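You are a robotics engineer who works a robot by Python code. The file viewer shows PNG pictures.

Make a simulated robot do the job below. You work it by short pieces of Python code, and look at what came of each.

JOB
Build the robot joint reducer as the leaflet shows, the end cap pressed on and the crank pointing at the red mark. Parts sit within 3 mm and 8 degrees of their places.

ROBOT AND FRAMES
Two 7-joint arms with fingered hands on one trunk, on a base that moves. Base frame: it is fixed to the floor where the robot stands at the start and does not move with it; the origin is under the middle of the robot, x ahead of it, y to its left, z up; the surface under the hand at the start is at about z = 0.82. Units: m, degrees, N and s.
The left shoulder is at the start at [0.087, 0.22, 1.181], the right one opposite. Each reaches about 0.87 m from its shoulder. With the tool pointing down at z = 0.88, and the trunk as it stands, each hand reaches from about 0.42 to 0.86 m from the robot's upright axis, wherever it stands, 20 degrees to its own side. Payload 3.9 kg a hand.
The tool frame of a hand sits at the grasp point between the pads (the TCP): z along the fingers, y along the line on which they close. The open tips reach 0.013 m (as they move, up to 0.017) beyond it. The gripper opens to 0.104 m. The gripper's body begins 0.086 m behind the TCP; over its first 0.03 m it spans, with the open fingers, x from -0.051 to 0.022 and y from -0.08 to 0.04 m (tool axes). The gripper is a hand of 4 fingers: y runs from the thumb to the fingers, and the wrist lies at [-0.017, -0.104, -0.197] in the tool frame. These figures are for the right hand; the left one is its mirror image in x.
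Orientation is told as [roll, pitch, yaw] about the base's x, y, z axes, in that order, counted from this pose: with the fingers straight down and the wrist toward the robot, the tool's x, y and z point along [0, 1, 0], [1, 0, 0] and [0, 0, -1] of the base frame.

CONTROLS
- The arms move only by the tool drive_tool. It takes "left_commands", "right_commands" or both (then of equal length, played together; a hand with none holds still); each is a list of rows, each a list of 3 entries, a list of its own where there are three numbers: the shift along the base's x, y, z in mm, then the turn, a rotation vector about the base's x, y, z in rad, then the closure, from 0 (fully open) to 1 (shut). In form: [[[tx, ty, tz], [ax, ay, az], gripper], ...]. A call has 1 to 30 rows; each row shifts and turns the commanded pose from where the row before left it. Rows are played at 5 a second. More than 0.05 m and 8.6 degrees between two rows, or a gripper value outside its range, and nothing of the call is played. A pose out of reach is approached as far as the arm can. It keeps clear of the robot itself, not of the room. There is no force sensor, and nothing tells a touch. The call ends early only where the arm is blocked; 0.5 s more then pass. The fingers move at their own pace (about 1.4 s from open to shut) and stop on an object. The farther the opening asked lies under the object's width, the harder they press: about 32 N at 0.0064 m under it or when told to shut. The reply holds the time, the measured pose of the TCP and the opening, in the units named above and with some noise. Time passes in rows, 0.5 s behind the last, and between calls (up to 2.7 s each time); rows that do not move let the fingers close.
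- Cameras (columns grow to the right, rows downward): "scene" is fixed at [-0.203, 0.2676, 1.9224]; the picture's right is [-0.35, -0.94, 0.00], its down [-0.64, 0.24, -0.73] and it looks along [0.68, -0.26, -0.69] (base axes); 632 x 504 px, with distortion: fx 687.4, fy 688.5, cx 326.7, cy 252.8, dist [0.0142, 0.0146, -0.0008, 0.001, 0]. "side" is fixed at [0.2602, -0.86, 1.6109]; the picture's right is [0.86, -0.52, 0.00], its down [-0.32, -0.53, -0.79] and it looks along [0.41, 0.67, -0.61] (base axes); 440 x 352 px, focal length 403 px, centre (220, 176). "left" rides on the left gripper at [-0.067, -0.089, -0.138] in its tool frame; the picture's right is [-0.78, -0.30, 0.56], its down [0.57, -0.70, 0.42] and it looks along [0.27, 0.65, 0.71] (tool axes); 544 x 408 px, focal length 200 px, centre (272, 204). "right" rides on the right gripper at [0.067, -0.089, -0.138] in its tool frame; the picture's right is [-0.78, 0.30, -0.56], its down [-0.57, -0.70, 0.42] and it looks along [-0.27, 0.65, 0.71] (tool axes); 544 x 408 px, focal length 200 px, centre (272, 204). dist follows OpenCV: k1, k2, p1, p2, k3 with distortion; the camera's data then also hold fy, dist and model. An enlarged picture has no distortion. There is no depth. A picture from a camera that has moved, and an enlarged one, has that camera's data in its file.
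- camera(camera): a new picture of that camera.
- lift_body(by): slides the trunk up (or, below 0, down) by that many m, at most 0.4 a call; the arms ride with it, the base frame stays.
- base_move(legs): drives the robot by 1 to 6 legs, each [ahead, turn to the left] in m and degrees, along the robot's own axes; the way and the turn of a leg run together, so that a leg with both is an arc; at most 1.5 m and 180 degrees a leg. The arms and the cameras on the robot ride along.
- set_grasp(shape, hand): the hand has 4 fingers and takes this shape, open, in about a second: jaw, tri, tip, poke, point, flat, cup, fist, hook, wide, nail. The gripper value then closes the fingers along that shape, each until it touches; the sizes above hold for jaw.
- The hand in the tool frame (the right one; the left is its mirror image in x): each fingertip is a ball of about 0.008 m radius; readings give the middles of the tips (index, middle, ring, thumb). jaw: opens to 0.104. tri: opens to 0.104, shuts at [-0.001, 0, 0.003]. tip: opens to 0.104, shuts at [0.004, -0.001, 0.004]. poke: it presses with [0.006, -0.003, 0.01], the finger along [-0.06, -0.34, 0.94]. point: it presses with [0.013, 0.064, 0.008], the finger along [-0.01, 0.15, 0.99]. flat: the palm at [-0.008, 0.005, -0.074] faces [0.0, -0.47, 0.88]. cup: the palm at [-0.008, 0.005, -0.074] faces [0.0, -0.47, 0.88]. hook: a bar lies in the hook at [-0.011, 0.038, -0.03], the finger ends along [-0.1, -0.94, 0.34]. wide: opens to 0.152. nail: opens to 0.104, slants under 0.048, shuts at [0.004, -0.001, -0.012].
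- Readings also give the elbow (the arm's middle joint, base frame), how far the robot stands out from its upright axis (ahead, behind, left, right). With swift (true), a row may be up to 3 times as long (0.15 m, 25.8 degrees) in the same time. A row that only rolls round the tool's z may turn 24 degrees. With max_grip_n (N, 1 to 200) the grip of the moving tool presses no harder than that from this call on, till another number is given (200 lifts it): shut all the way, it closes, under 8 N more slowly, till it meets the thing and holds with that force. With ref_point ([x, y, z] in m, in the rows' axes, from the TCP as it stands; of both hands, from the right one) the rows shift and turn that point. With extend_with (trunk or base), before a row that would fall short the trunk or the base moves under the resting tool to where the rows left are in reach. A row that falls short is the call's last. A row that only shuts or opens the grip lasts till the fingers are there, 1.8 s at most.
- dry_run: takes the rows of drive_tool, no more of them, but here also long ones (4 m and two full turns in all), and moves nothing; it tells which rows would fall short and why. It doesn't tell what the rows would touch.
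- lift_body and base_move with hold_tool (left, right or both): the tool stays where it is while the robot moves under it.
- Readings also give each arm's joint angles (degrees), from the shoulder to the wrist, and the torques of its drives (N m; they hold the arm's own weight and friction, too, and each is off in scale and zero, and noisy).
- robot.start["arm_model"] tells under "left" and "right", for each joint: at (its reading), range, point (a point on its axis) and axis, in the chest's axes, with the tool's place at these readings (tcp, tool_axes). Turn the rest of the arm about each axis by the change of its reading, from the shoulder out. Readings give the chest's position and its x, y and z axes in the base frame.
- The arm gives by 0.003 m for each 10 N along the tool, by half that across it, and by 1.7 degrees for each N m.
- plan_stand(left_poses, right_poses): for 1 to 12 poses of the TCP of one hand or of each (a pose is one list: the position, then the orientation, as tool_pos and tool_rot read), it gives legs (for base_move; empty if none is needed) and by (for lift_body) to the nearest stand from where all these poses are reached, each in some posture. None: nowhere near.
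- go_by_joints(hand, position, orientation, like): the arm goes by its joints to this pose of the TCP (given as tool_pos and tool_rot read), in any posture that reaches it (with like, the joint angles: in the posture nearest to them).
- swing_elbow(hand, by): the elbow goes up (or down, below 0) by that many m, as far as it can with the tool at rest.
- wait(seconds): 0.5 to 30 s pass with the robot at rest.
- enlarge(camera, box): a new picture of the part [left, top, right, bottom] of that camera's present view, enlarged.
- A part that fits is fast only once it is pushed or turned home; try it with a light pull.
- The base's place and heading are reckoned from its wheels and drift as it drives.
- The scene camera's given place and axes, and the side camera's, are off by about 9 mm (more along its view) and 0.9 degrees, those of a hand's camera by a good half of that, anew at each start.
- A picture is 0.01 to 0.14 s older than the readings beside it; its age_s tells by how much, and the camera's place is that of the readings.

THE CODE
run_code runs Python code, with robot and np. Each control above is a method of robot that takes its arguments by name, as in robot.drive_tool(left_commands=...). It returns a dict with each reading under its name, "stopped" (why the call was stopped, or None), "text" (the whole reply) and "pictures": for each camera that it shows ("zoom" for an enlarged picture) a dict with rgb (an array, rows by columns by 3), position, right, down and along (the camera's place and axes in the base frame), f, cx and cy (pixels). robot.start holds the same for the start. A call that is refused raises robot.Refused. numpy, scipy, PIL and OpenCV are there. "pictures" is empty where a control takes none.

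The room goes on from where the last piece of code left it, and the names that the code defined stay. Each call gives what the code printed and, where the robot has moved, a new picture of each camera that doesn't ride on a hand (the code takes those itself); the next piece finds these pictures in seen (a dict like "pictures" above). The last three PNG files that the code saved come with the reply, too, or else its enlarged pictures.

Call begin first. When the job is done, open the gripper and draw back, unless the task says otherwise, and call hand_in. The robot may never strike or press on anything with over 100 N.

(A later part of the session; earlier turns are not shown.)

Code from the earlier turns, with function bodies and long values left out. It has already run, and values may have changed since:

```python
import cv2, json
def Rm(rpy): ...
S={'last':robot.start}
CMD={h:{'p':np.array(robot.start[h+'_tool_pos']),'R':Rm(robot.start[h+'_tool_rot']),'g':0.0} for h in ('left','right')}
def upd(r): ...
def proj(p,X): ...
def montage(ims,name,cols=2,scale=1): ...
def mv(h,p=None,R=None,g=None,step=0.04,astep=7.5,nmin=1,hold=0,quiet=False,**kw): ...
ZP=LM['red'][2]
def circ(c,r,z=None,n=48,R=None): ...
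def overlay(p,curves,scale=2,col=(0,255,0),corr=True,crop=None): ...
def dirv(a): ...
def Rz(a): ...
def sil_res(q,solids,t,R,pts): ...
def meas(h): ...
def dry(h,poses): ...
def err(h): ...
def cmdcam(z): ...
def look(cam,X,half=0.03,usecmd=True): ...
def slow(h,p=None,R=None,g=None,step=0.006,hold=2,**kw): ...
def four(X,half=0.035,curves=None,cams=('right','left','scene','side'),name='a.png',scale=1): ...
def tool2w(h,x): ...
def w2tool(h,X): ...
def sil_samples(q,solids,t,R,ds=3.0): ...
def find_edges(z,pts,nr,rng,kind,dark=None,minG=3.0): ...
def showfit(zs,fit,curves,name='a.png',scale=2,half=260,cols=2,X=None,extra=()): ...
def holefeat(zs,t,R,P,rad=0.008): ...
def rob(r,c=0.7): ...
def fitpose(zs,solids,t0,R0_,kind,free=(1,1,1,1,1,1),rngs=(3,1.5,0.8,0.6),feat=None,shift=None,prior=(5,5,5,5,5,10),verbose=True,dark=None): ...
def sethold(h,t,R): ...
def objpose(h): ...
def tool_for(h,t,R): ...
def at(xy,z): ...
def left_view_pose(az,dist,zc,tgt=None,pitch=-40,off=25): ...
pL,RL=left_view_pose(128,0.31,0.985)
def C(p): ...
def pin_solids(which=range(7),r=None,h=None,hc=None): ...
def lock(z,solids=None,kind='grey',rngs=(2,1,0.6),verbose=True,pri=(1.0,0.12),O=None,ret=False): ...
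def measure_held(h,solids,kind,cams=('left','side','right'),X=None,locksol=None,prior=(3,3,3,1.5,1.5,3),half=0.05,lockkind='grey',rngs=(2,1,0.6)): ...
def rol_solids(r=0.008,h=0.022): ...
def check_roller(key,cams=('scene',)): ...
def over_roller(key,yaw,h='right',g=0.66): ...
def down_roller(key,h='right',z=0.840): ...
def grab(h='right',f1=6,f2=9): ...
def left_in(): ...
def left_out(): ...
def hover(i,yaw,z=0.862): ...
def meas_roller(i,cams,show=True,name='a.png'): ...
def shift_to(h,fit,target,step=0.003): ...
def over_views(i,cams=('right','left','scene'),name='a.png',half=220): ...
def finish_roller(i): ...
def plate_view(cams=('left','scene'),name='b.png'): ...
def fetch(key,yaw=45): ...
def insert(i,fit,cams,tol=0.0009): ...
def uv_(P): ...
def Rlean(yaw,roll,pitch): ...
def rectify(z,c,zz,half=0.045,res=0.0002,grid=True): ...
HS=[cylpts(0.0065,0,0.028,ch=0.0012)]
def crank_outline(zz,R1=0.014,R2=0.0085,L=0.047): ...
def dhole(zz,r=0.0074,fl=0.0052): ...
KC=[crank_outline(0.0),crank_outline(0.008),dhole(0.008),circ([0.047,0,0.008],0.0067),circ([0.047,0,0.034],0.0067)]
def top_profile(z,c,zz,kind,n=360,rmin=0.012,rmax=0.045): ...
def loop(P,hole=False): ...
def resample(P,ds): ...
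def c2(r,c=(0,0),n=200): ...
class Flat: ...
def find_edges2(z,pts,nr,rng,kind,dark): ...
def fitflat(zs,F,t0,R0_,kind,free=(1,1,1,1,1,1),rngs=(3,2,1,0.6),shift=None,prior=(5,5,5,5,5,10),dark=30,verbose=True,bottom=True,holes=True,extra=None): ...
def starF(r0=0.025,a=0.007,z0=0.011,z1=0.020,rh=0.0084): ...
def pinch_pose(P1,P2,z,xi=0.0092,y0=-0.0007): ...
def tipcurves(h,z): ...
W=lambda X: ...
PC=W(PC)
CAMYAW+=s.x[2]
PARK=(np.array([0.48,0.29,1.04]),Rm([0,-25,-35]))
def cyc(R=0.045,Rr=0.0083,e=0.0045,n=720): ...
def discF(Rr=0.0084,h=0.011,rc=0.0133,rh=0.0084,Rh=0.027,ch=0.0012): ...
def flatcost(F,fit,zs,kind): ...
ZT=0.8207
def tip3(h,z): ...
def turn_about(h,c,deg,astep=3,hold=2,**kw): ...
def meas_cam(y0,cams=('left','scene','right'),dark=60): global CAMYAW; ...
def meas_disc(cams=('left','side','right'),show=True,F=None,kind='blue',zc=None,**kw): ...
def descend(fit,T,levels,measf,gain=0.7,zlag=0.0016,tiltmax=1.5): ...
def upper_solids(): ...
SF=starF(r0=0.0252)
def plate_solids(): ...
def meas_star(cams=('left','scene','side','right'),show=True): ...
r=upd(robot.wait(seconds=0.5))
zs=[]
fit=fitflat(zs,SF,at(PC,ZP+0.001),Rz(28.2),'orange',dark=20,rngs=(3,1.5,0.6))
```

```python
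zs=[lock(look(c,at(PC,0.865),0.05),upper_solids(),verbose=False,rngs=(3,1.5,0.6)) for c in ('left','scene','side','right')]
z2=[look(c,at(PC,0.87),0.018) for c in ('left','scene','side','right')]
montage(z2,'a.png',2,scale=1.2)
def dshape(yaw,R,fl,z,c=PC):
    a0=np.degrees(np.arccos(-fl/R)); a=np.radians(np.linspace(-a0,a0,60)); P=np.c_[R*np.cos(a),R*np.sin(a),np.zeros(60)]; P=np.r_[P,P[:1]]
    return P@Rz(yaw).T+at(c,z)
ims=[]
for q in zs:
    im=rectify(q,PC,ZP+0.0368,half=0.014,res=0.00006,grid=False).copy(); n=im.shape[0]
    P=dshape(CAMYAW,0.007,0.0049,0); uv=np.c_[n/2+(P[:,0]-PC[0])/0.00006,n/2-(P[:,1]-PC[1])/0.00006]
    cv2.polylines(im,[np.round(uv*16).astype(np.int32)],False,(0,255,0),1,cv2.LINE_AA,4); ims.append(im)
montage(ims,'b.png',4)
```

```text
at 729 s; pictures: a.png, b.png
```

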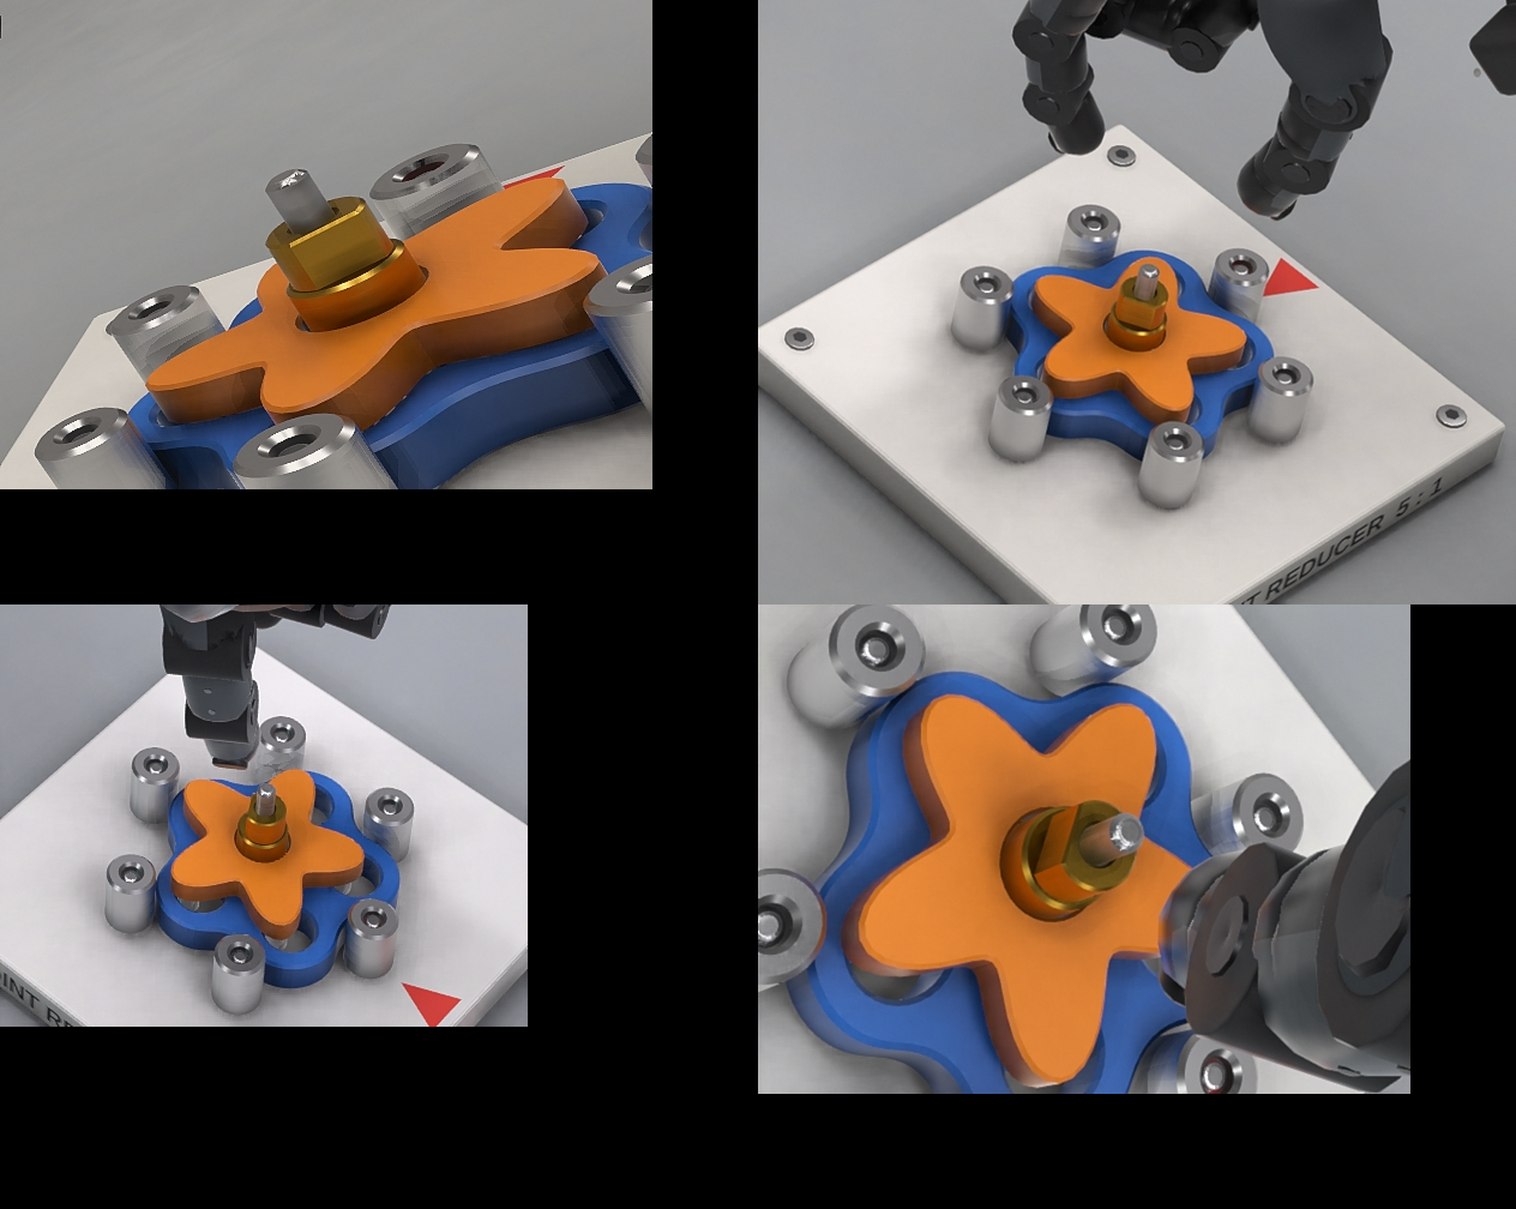

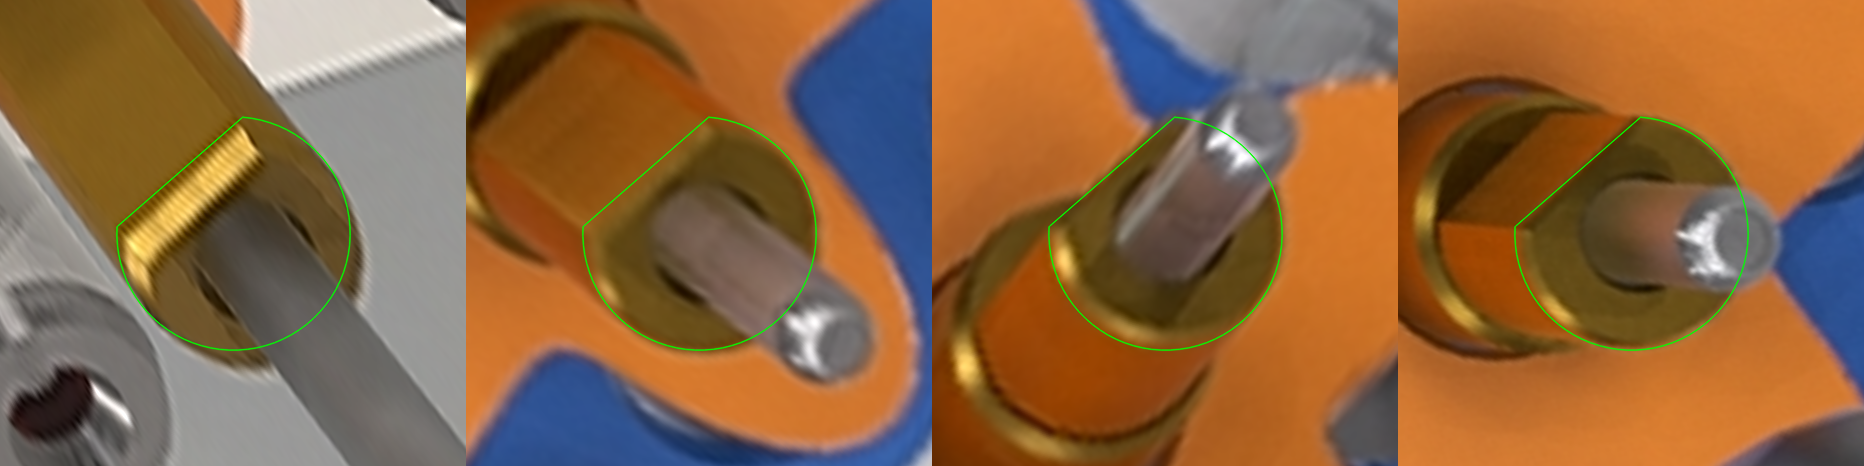

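```python
from scipy.ndimage import map_coordinates, gaussian_filter
def flat_angle(q,y0,z=ZP+0.0362,lo=0.0035,hi=0.0065,ch=None):
    s=np.linspace(-0.0035,0.0035,36); d=np.linspace(lo,hi,91)
    im=np.asarray(q['rgb']).astype(float); best=[]
    for y in np.arange(y0-8,y0+8.1,0.25):
        P=at(PC,z)-d[None,:,None]*dirv(y)+s[:,None,None]*dirv(y+90); uv=proj(C(q),P.reshape(-1,3))-0.5
        v=np.stack([map_coordinates(im[...,k],[uv[:,1],uv[:,0]],order=3,prefilter=False) for k in range(3)],-1).reshape(len(s),len(d),3)
        best.append(((np.diff(v.mean(0),axis=0)**2).sum(),y))
    return max(best)[1]
print([flat_angle(q,-48) for q in (zs[0],zs[1],zs[3])])
print([k.shape for k in KC],[ (k.min(0).round(4),k.max(0).round(4)) for k in KC], len(HS), HS[0].min(0),HS[0].max(0))
print(PARK, pL)
z=[look(c,[0.65,-0.18,0.83],0.13) for c in ('scene','side')]
montage(z,'a.png',2,scale=1.4)
```

```text
[np.float64(-56.0), np.float64(-56.0), np.float64(-46.25)]
[(51, 3), (51, 3), (49, 3), (49, 3), (49, 3)] [(array([-0.014, -0.014,  0.   ]), array([0.0555, 0.014 , 0.    ])), (array([-0.014, -0.014,  0.008]), array([0.0555, 0.014 , 0.008 ])), (array([-0.0052, -0.0074,  0.008 ]), array([0.0074, 0.0074, 0.008 ])), (array([ 0.0403, -0.0067,  0.008 ]), array([0.0537, 0.0067, 0.008 ])), (array([ 0.0403, -0.0067,  0.034 ]), array([0.0537, 0.0067, 0.034 ]))] 1 [-0.0065 -0.0065  0.    ] [0.0065 0.0065 0.028 ]
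(array([0.48, 0.29, 1.04]), array([[ 5.73576436e-01,  7.42403877e-01,  3.46188613e-01],
       [ 8.19152044e-01, -5.19836791e-01, -2.42403877e-01],
       [-1.38777878e-17,  4.22618262e-01, -9.06307787e-01]])) [ 0.62053772 -0.17087663  0.93649396]
at 729 s; pictures: a.png
```

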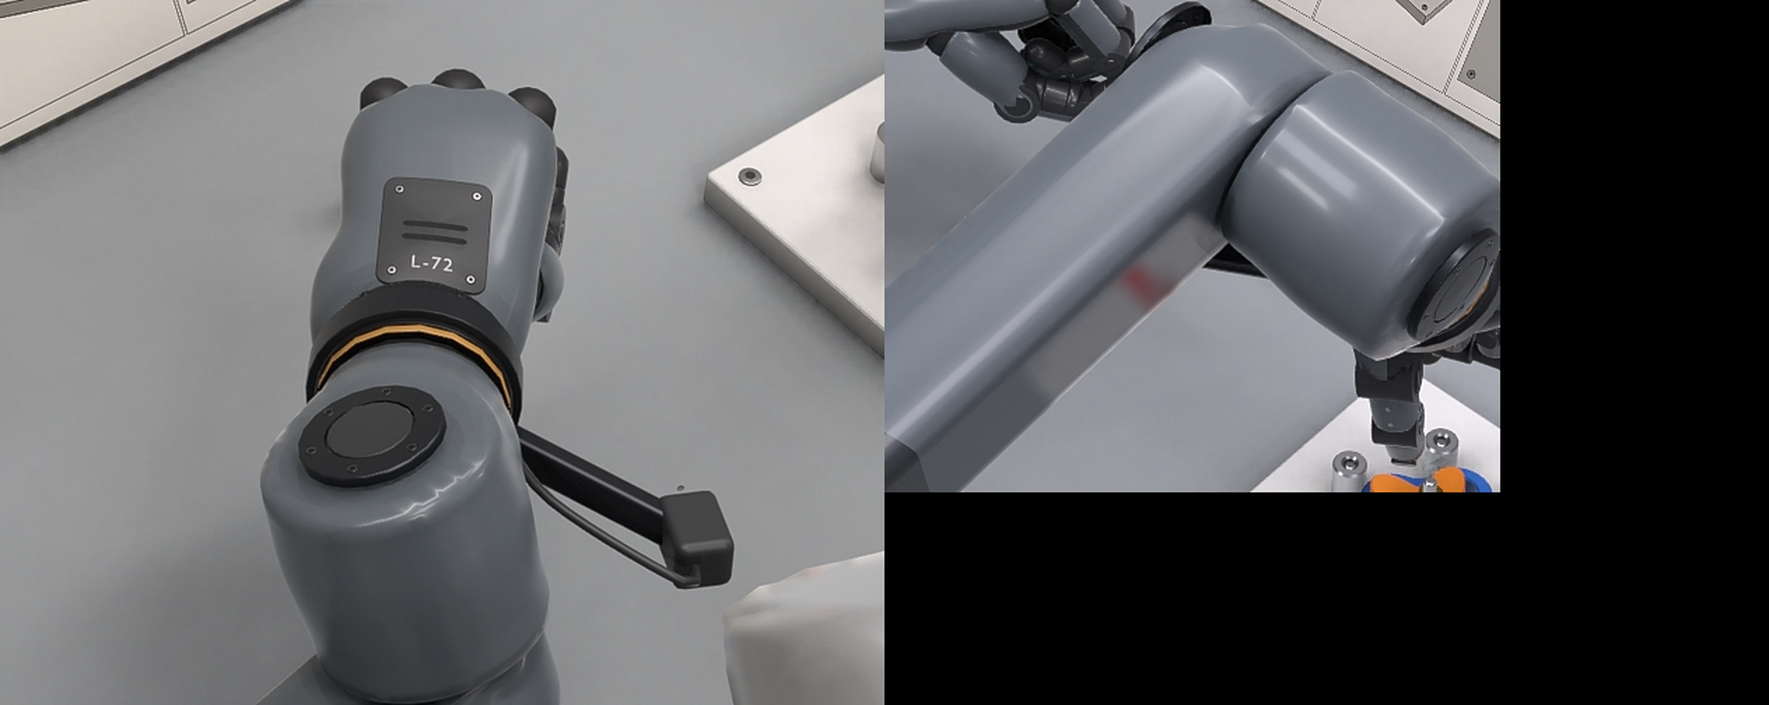

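```python
def flat_angle(q,y0,z=ZP+0.0366,lo=0.0015,hi=0.0075):
    s=np.linspace(-0.003,0.003,36); d=np.linspace(lo,hi,121); w=np.hanning(len(d)-1)
    im=np.asarray(q['rgb']).astype(float); best=[]
    for y in np.arange(y0-8,y0+8.1,0.25):
        P=at(PC,z)-d[None,:,None]*dirv(y)+s[:,None,None]*dirv(y+90); uv=proj(C(q),P.reshape(-1,3))-0.5
        v=np.stack([map_coordinates(im[...,k],[uv[:,1],uv[:,0]],order=3,prefilter=False) for k in range(3)],-1).reshape(len(s),len(d),3)
        best.append((((np.diff(v.mean(0),axis=0)**2).sum(1)*w).sum(),y))
    return max(best)[1]
print([flat_angle(q,-48) for q in (zs[0],zs[1],zs[3])])
left_out()
upd(robot.set_grasp(shape='tri',hand='right')); CMD['right']['g']=0
mv('right',[0.735,-0.188,0.935],Rm([0,0,27.5]),g=0.5,step=0.03,hold=2)
z=[look(c,[0.715,-0.2,0.835],0.05) for c in ('scene','side','right')]+[look('scene',[0.56,-0.155,0.83],0.03)]
montage(z,'a.png',2,scale=1.2)
```

```text
[np.float64(-45.5), np.float64(-47.25), np.float64(-46.5)]
right pos [0.7383, -0.1863, 0.9359] rot [-0.1, 0.1, 27.4] w 0.0514 stop None t 736.3 err mm [3.3 1.7 0.9]
at 736 s; pictures: scene, side, a.png
```

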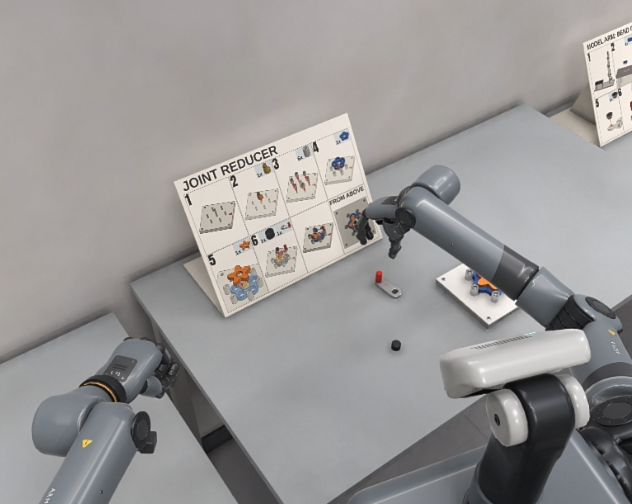

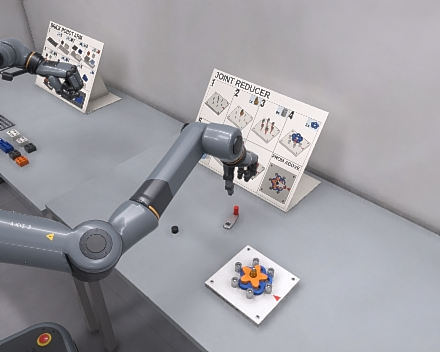

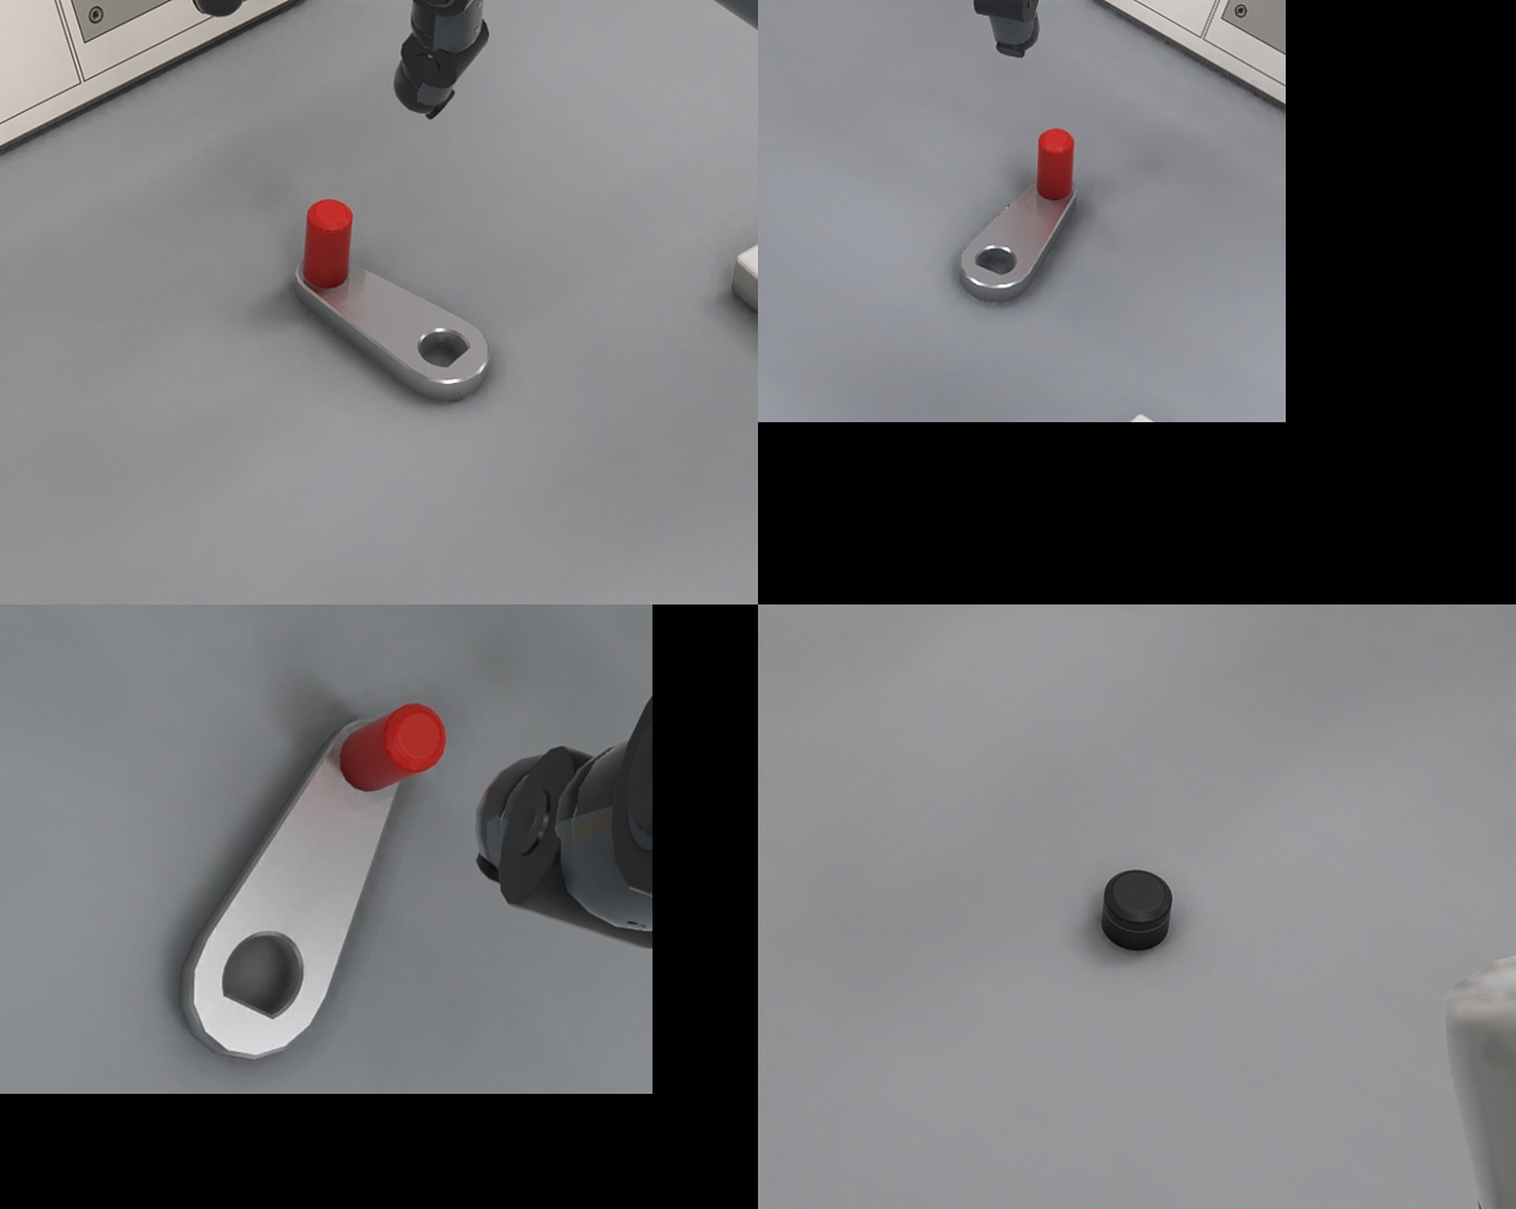

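```python
CAMYAW=-46.5
zc=z[:3]
fh=fitpose(zc,HS,at([0.735,-0.188],ZT+0.0075),np.eye(3),'red',free=(1,1,1,0,0,0))
qs=[q for q,E in fh[2]]
H0=fh[0].copy(); print(H0)
cy_=27.5; hub=H0-0.047*dirv(cy_)
ims=[]
for q in qs:
    q=dict(q,locked=True)
    c=H0-0.0235*dirv(cy_); res=0.00013
    im=rectify(q,c,ZT+0.008,half=0.041,res=res,grid=False).copy(); n=im.shape[0]
    for K in (KC[1],KC[2],KC[3]):
        P=K@Rz(cy_).T+hub; uv=np.c_[n/2+(P[:,0]-c[0])/res,n/2-(P[:,1]-c[1])/res]
        cv2.polylines(im,[np.round(uv*16).astype(np.int32)],False,(0,255,0),1,cv2.LINE_AA,4)
    ims.append(im)
montage(ims,'a.png',3)
import inspect
```

```text
t [ 0.7354 -0.1914  0.8279] yaw 0.0 axis tilt xy [0. 0.] sd [ 0.18  0.14  0.24  5.    5.   10.  ] n [85, 66, 105] shift [-0.1 -0.   0.   0.  -1.   3.2]
[ 0.73539633 -0.19136835  0.82794936]
at 736 s; pictures: a.png
```

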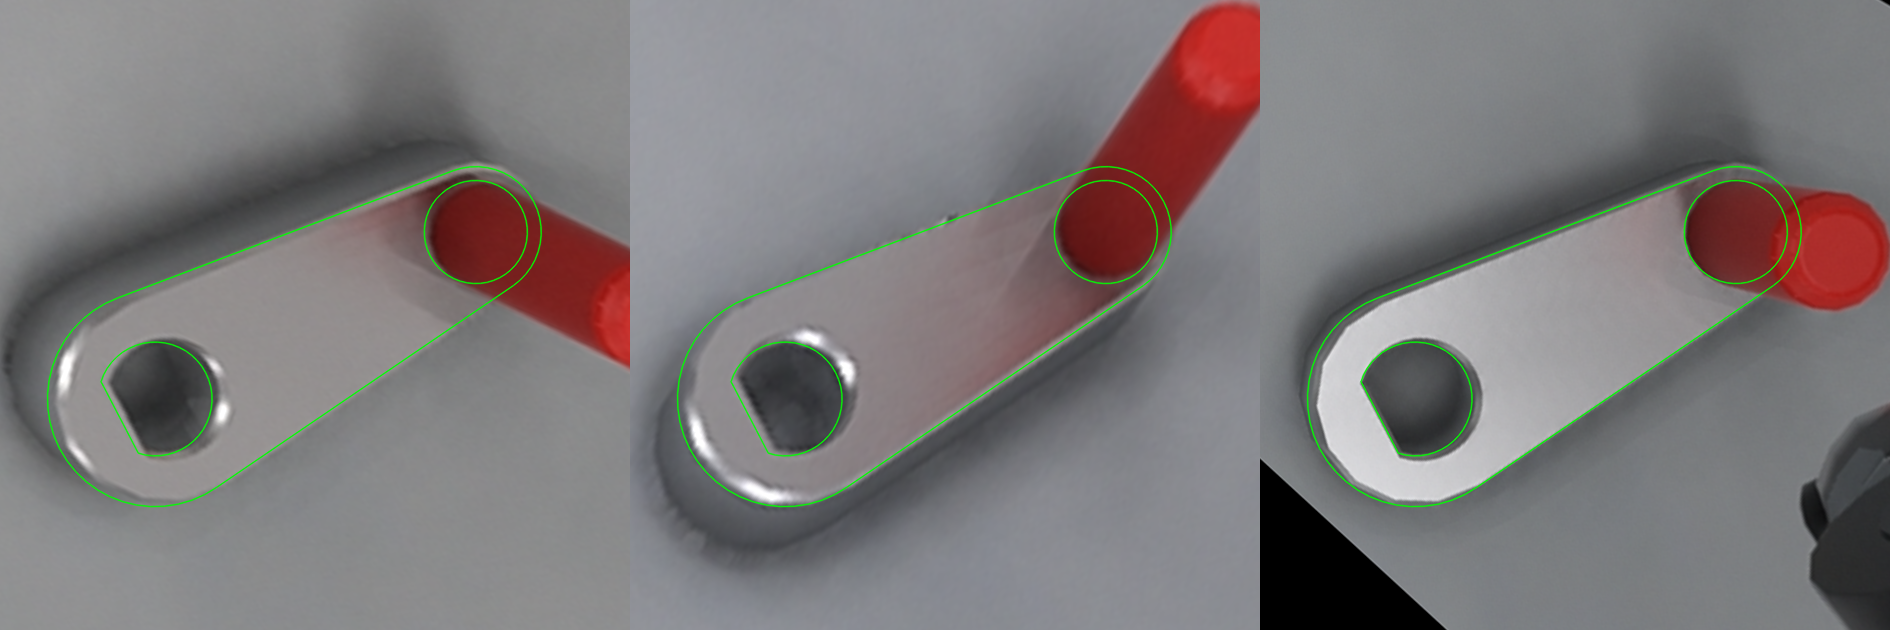

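```python
KL=0.0462
KF=Flat(crank_outline(0,0.014,0.0087,KL)[:-1,:2],[dhole(0,0.00745,0.00535)[:-1,:2]],0,0.008)
KHS=[HS[0]+[KL,0,0.0073]]
KH=[circ([KL,0,0.008],0.0065),circ([KL,0,0.0347],0.0065)]
cy_=27.8; K0=(at(H0-KL*dirv(cy_),ZT),Rz(cy_))
Rg=Rm([0,0,cy_]); pg=at(H0,0.8455)-Rg@np.array([-0.002,-0.001,0])
mv('right',pg+[0,0,0.045],Rg,g=0.68,step=0.02,quiet=True)
slow('right',pg+[0,0,0.015],step=0.008,quiet=True)
slow('right',pg,step=0.004)
zs=[look(c,H0+[0,0,0.012],0.04) for c in ('scene','side','right')]
fh=fitpose(zs,HS,H0,np.eye(3),'red',free=(1,1,1,0,0,0))
print(w2tool('right',fh[0]))
montage(zs,'a.png',3)
```

```text
right pos [0.7377, -0.1882, 0.8452] rot [-0.2, 0.1, 27.8] w 0.0335 stop None t 739.9 err mm [ 2.4  0.9 -0.3]
t [ 0.7355 -0.1914  0.8277] yaw 0.0 axis tilt xy [0. 0.] sd [ 0.25  0.16  0.29  5.    5.   10.  ] n [47, 9, 80] shift [-0.  -0.   0.   0.  -0.4  1.9]
[-0.00206833 -0.00088807  0.01779675]
at 740 s; pictures: scene, side, a.png
```

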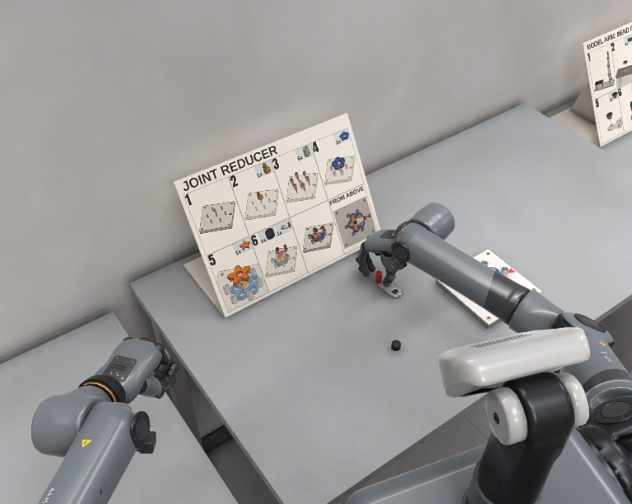

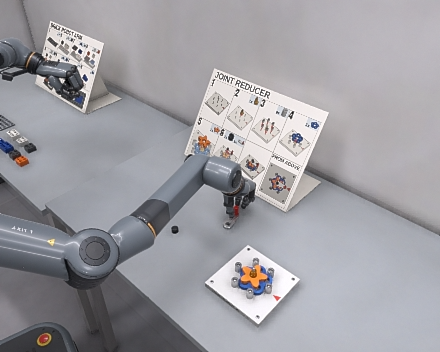

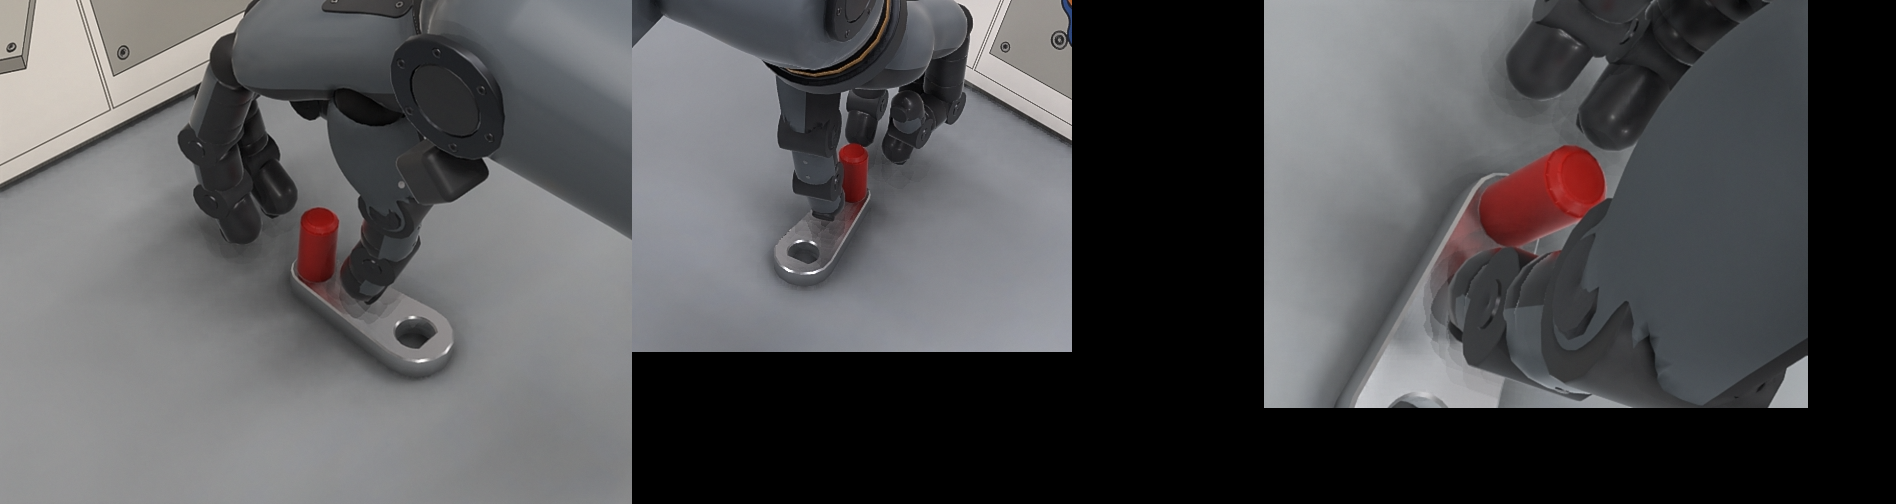

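```python
slow('right',pg-0.0015*dirv(cy_),step=0.001)
grab('right',6,16)
sethold('right',*K0)
def kshow(zs,t,R,name='a.png',scale=1.5,half=260,cols=3,X=None,extra=()):
    ims=[overlay(q,[c@R.T+t for c in KF.curves()+KH]+list(extra),scale,crop=(t+R@np.array([0.018,0,0.008]) if X is None else X,half)) for q in zs]; montage(ims,name,cols)
slow('right',CMD['right']['p']+[0,0,0.01],step=0.003,quiet=True)
slow('right',CMD['right']['p']+[0,0,0.05],step=0.01)
t,R=objpose('right')
zs=[look(c,t+R@np.array([0.02,0,0.01]),0.05) for c in ('scene','side','right')]
kshow(zs,t,R,half=300)
```

```text
right pos [0.7365, -0.1884, 0.8455] rot [-0.2, 0.1, 27.8] w 0.0335 stop None t 741.0 err mm [2.5 1.4 0. ]
grip [[0.0083, 0.0084, 0.0034], [-0.0111, 0.0094, 0.0035], [-0.0306, -0.005, -0.0633], [-0.0002, -0.0135, 0.0027]] 0.0061
in tool [-0.002  -0.0457  0.0248]
right pos [0.736, -0.1887, 0.9065] rot [-0.2, 0.1, 27.8] w 0.0048 stop None t 747.5 err mm [2.  1.1 1. ]
at 748 s; pictures: scene, side, a.png
```

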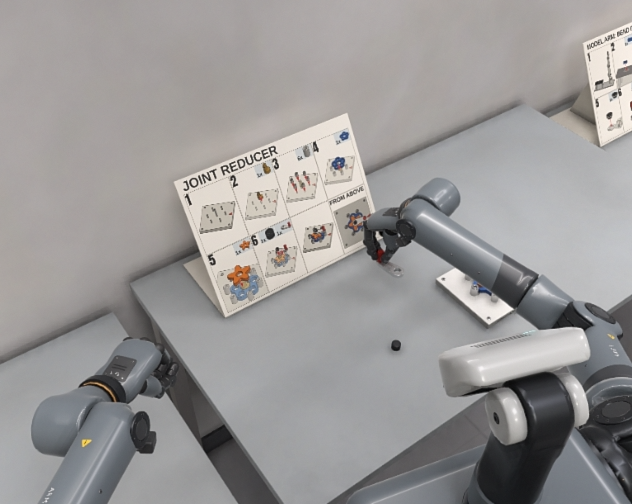

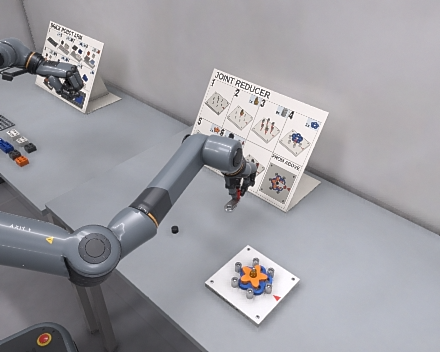

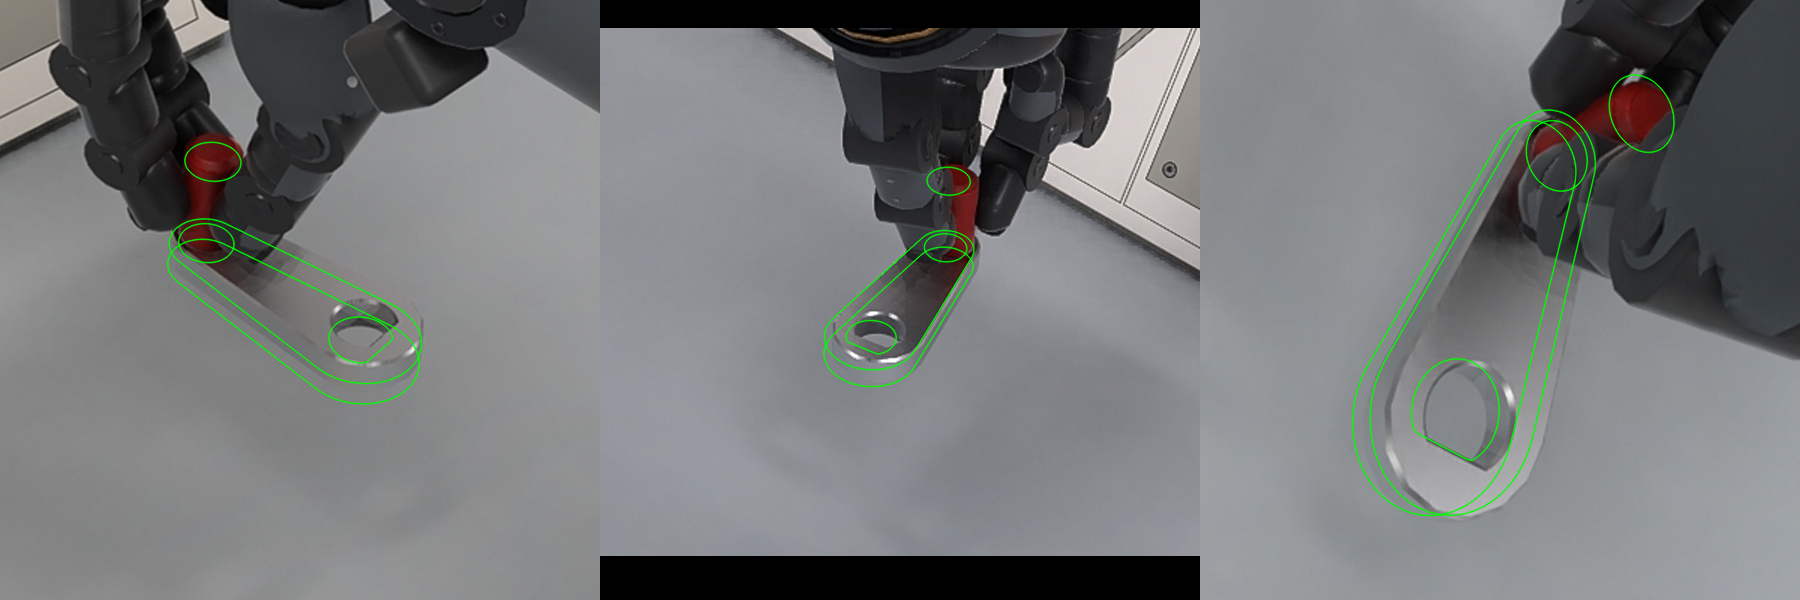

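```python
p,R=tool_for('right',at(PC,ZP+0.085),Rz(10))
mv('right',CMD['right']['p']+[0,0,0.04],step=0.015,quiet=True)
mv('right',p,R,step=0.02,astep=4,quiet=True)
left_in()
p,R=tool_for('right',at(PC,ZP+0.056),Rz(10))
slow('right',p,R)
def kviews(cams=('left','scene','side','right'),half=0.06):
    t,R=objpose('right'); zs=[]
    for c in cams:
        z=look(c,(t+R@np.array([0.012,0,0.01])+at(PC,0.86))/2,half if c!='right' else half+0.01); q=lock(z,upper_solids(),verbose=False,rngs=(3,1.5,0.6) if c=='right' else (2,1,0.6))
        if c in('scene','side'): q=dict(C(z),locked=True,sg=0.12)
        if c=='right': q['sg']=0.4
        zs.append(q)
    return zs
zs=kviews(); t,R=objpose('right')
kshow(zs,t,R,half=330,scale=2,cols=2)
```

```text
right pos [0.6846, -0.398, 0.9149] rot [-0.1, 0.2, 10.0] w 0.004 stop None t 757.4 err mm [ 0.6 -0.8 -2.3]
at 757 s; pictures: scene, side, a.png
```

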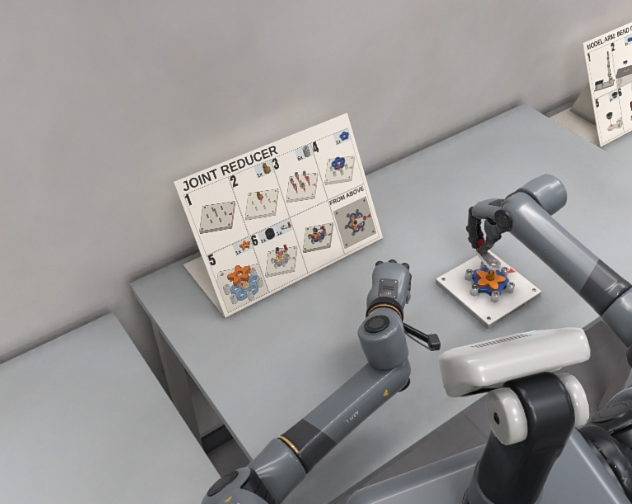

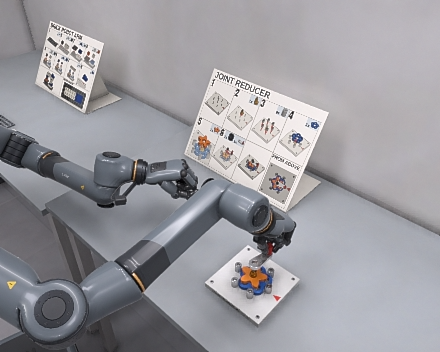

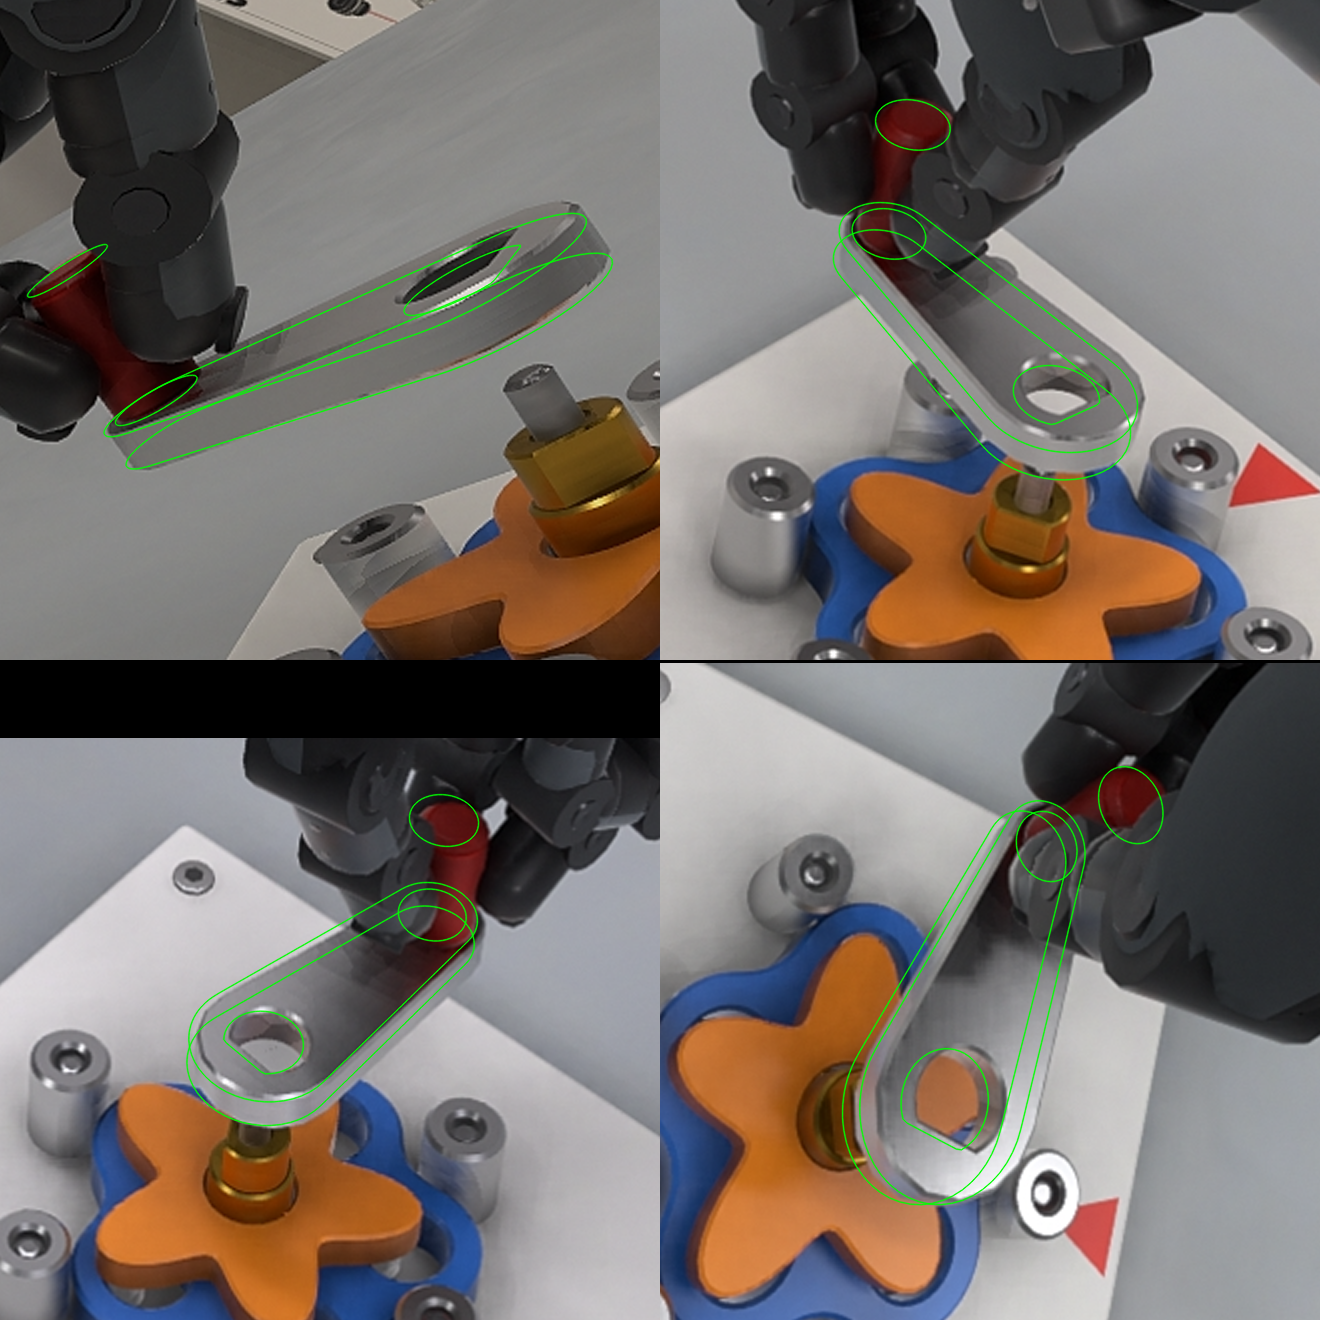

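```python
def kfit(zs,t,R,show=True,rngs=(2.5,1.5,1,0.6)):
    fit=fitflat(zs,KF,t,R,'grey',dark=45,rngs=rngs,extra=(KHS,'red',12))
    print('vs expected',((fit[0]-t)*1000).round(1))
    if show: showfit(zs,fit,KF.curves()+KH,scale=2,half=300,cols=2 if len(zs)!=3 else 3,X=fit[0]+fit[1]@np.array([0.015,0,0.005]))
    return fit
fit=kfit(zs,t+[0,-0.001,0.001],R)
```

```text
t [ 0.6398 -0.4088  0.8931] yaw 9.6 axis tilt xy [1.4 1.7] sd [0.11 0.1  0.11 0.22 0.14 0.12] n [161, 173, 177, 168] shift [-0.1 -0.1 -0.   0.1 -0.   0.1 -0.1 -0.3]
vs expected [ 0.5 -0.7 -0.3]
at 757 s; pictures: a.png
```

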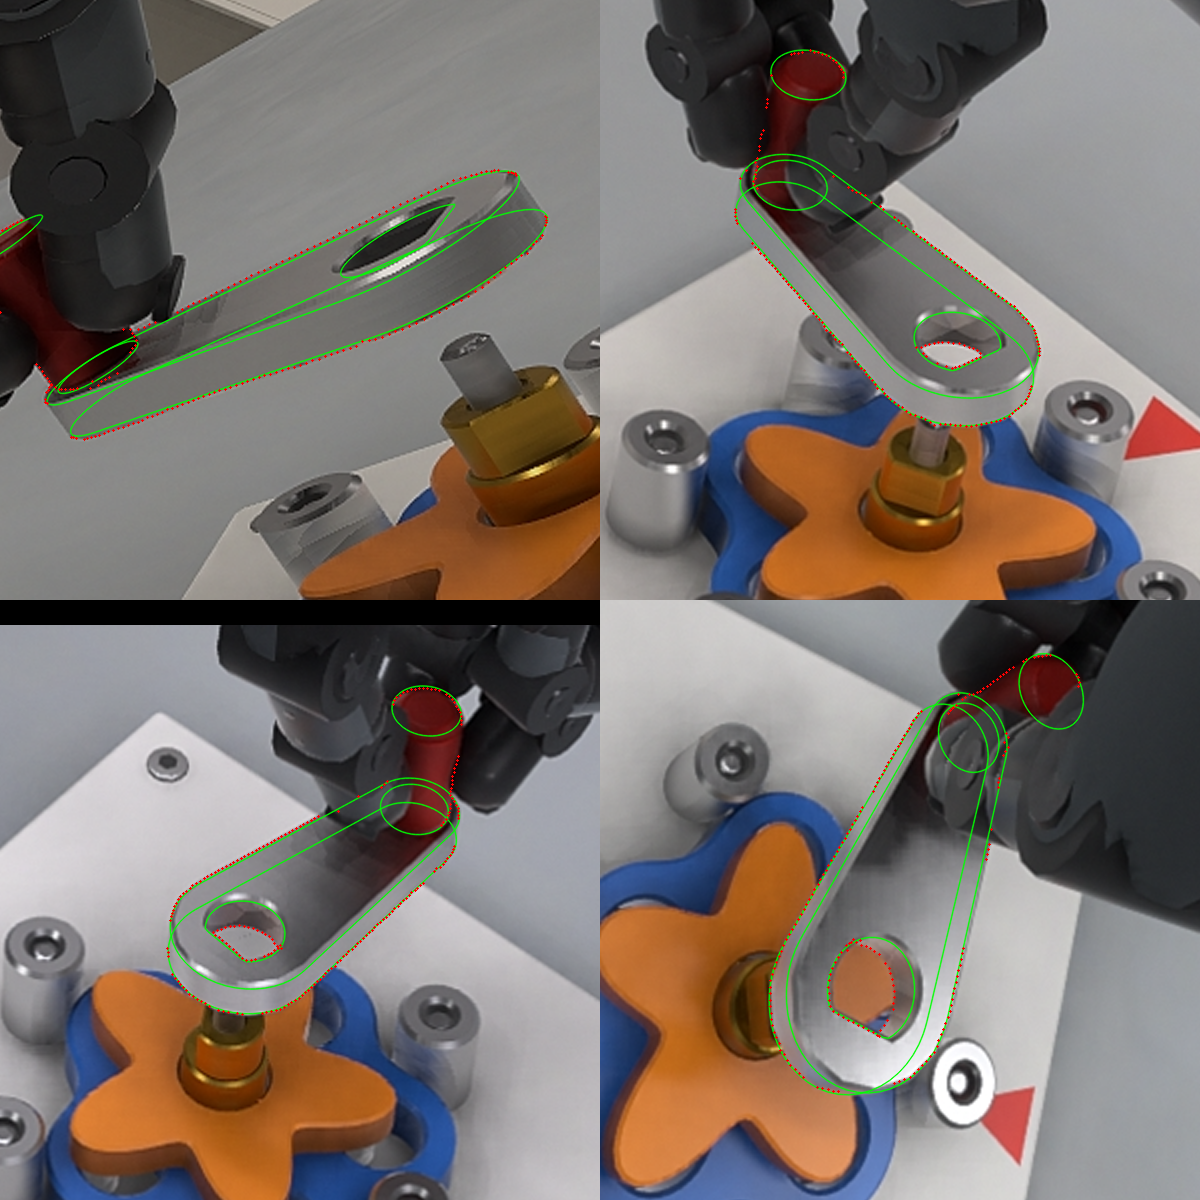

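```python
sethold('right',fit[0],fit[1])
for y in (-9,-28,CAMYAW):
    p,R=tool_for('right',at(PC,ZP+0.055),Rz(y)); mv('right',p,R,step=0.01,astep=4,quiet=True)
slow('right',p,R)
zs=kviews(('left','side','right')); t,R=objpose('right'); fit=kfit(zs,t,R)
```

```text
in tool [-0.0037 -0.0455  0.0241]
right pos [0.6739, -0.436, 0.9171] rot [1.2, -1.9, -45.9] w 0.0043 stop None t 762.6 err mm [1.3 1.2 0.1]
t [ 0.6411 -0.406   0.8925] yaw -45.8 axis tilt xy [-2.4 -1. ] sd [0.11 0.12 0.12 0.29 0.32 0.14] n [161, 168, 176] shift [-0.   0.  -0.   0.  -0.1 -0.7]
vs expected [1.8 1.2 1.1]
at 763 s; pictures: scene, side, a.png
```

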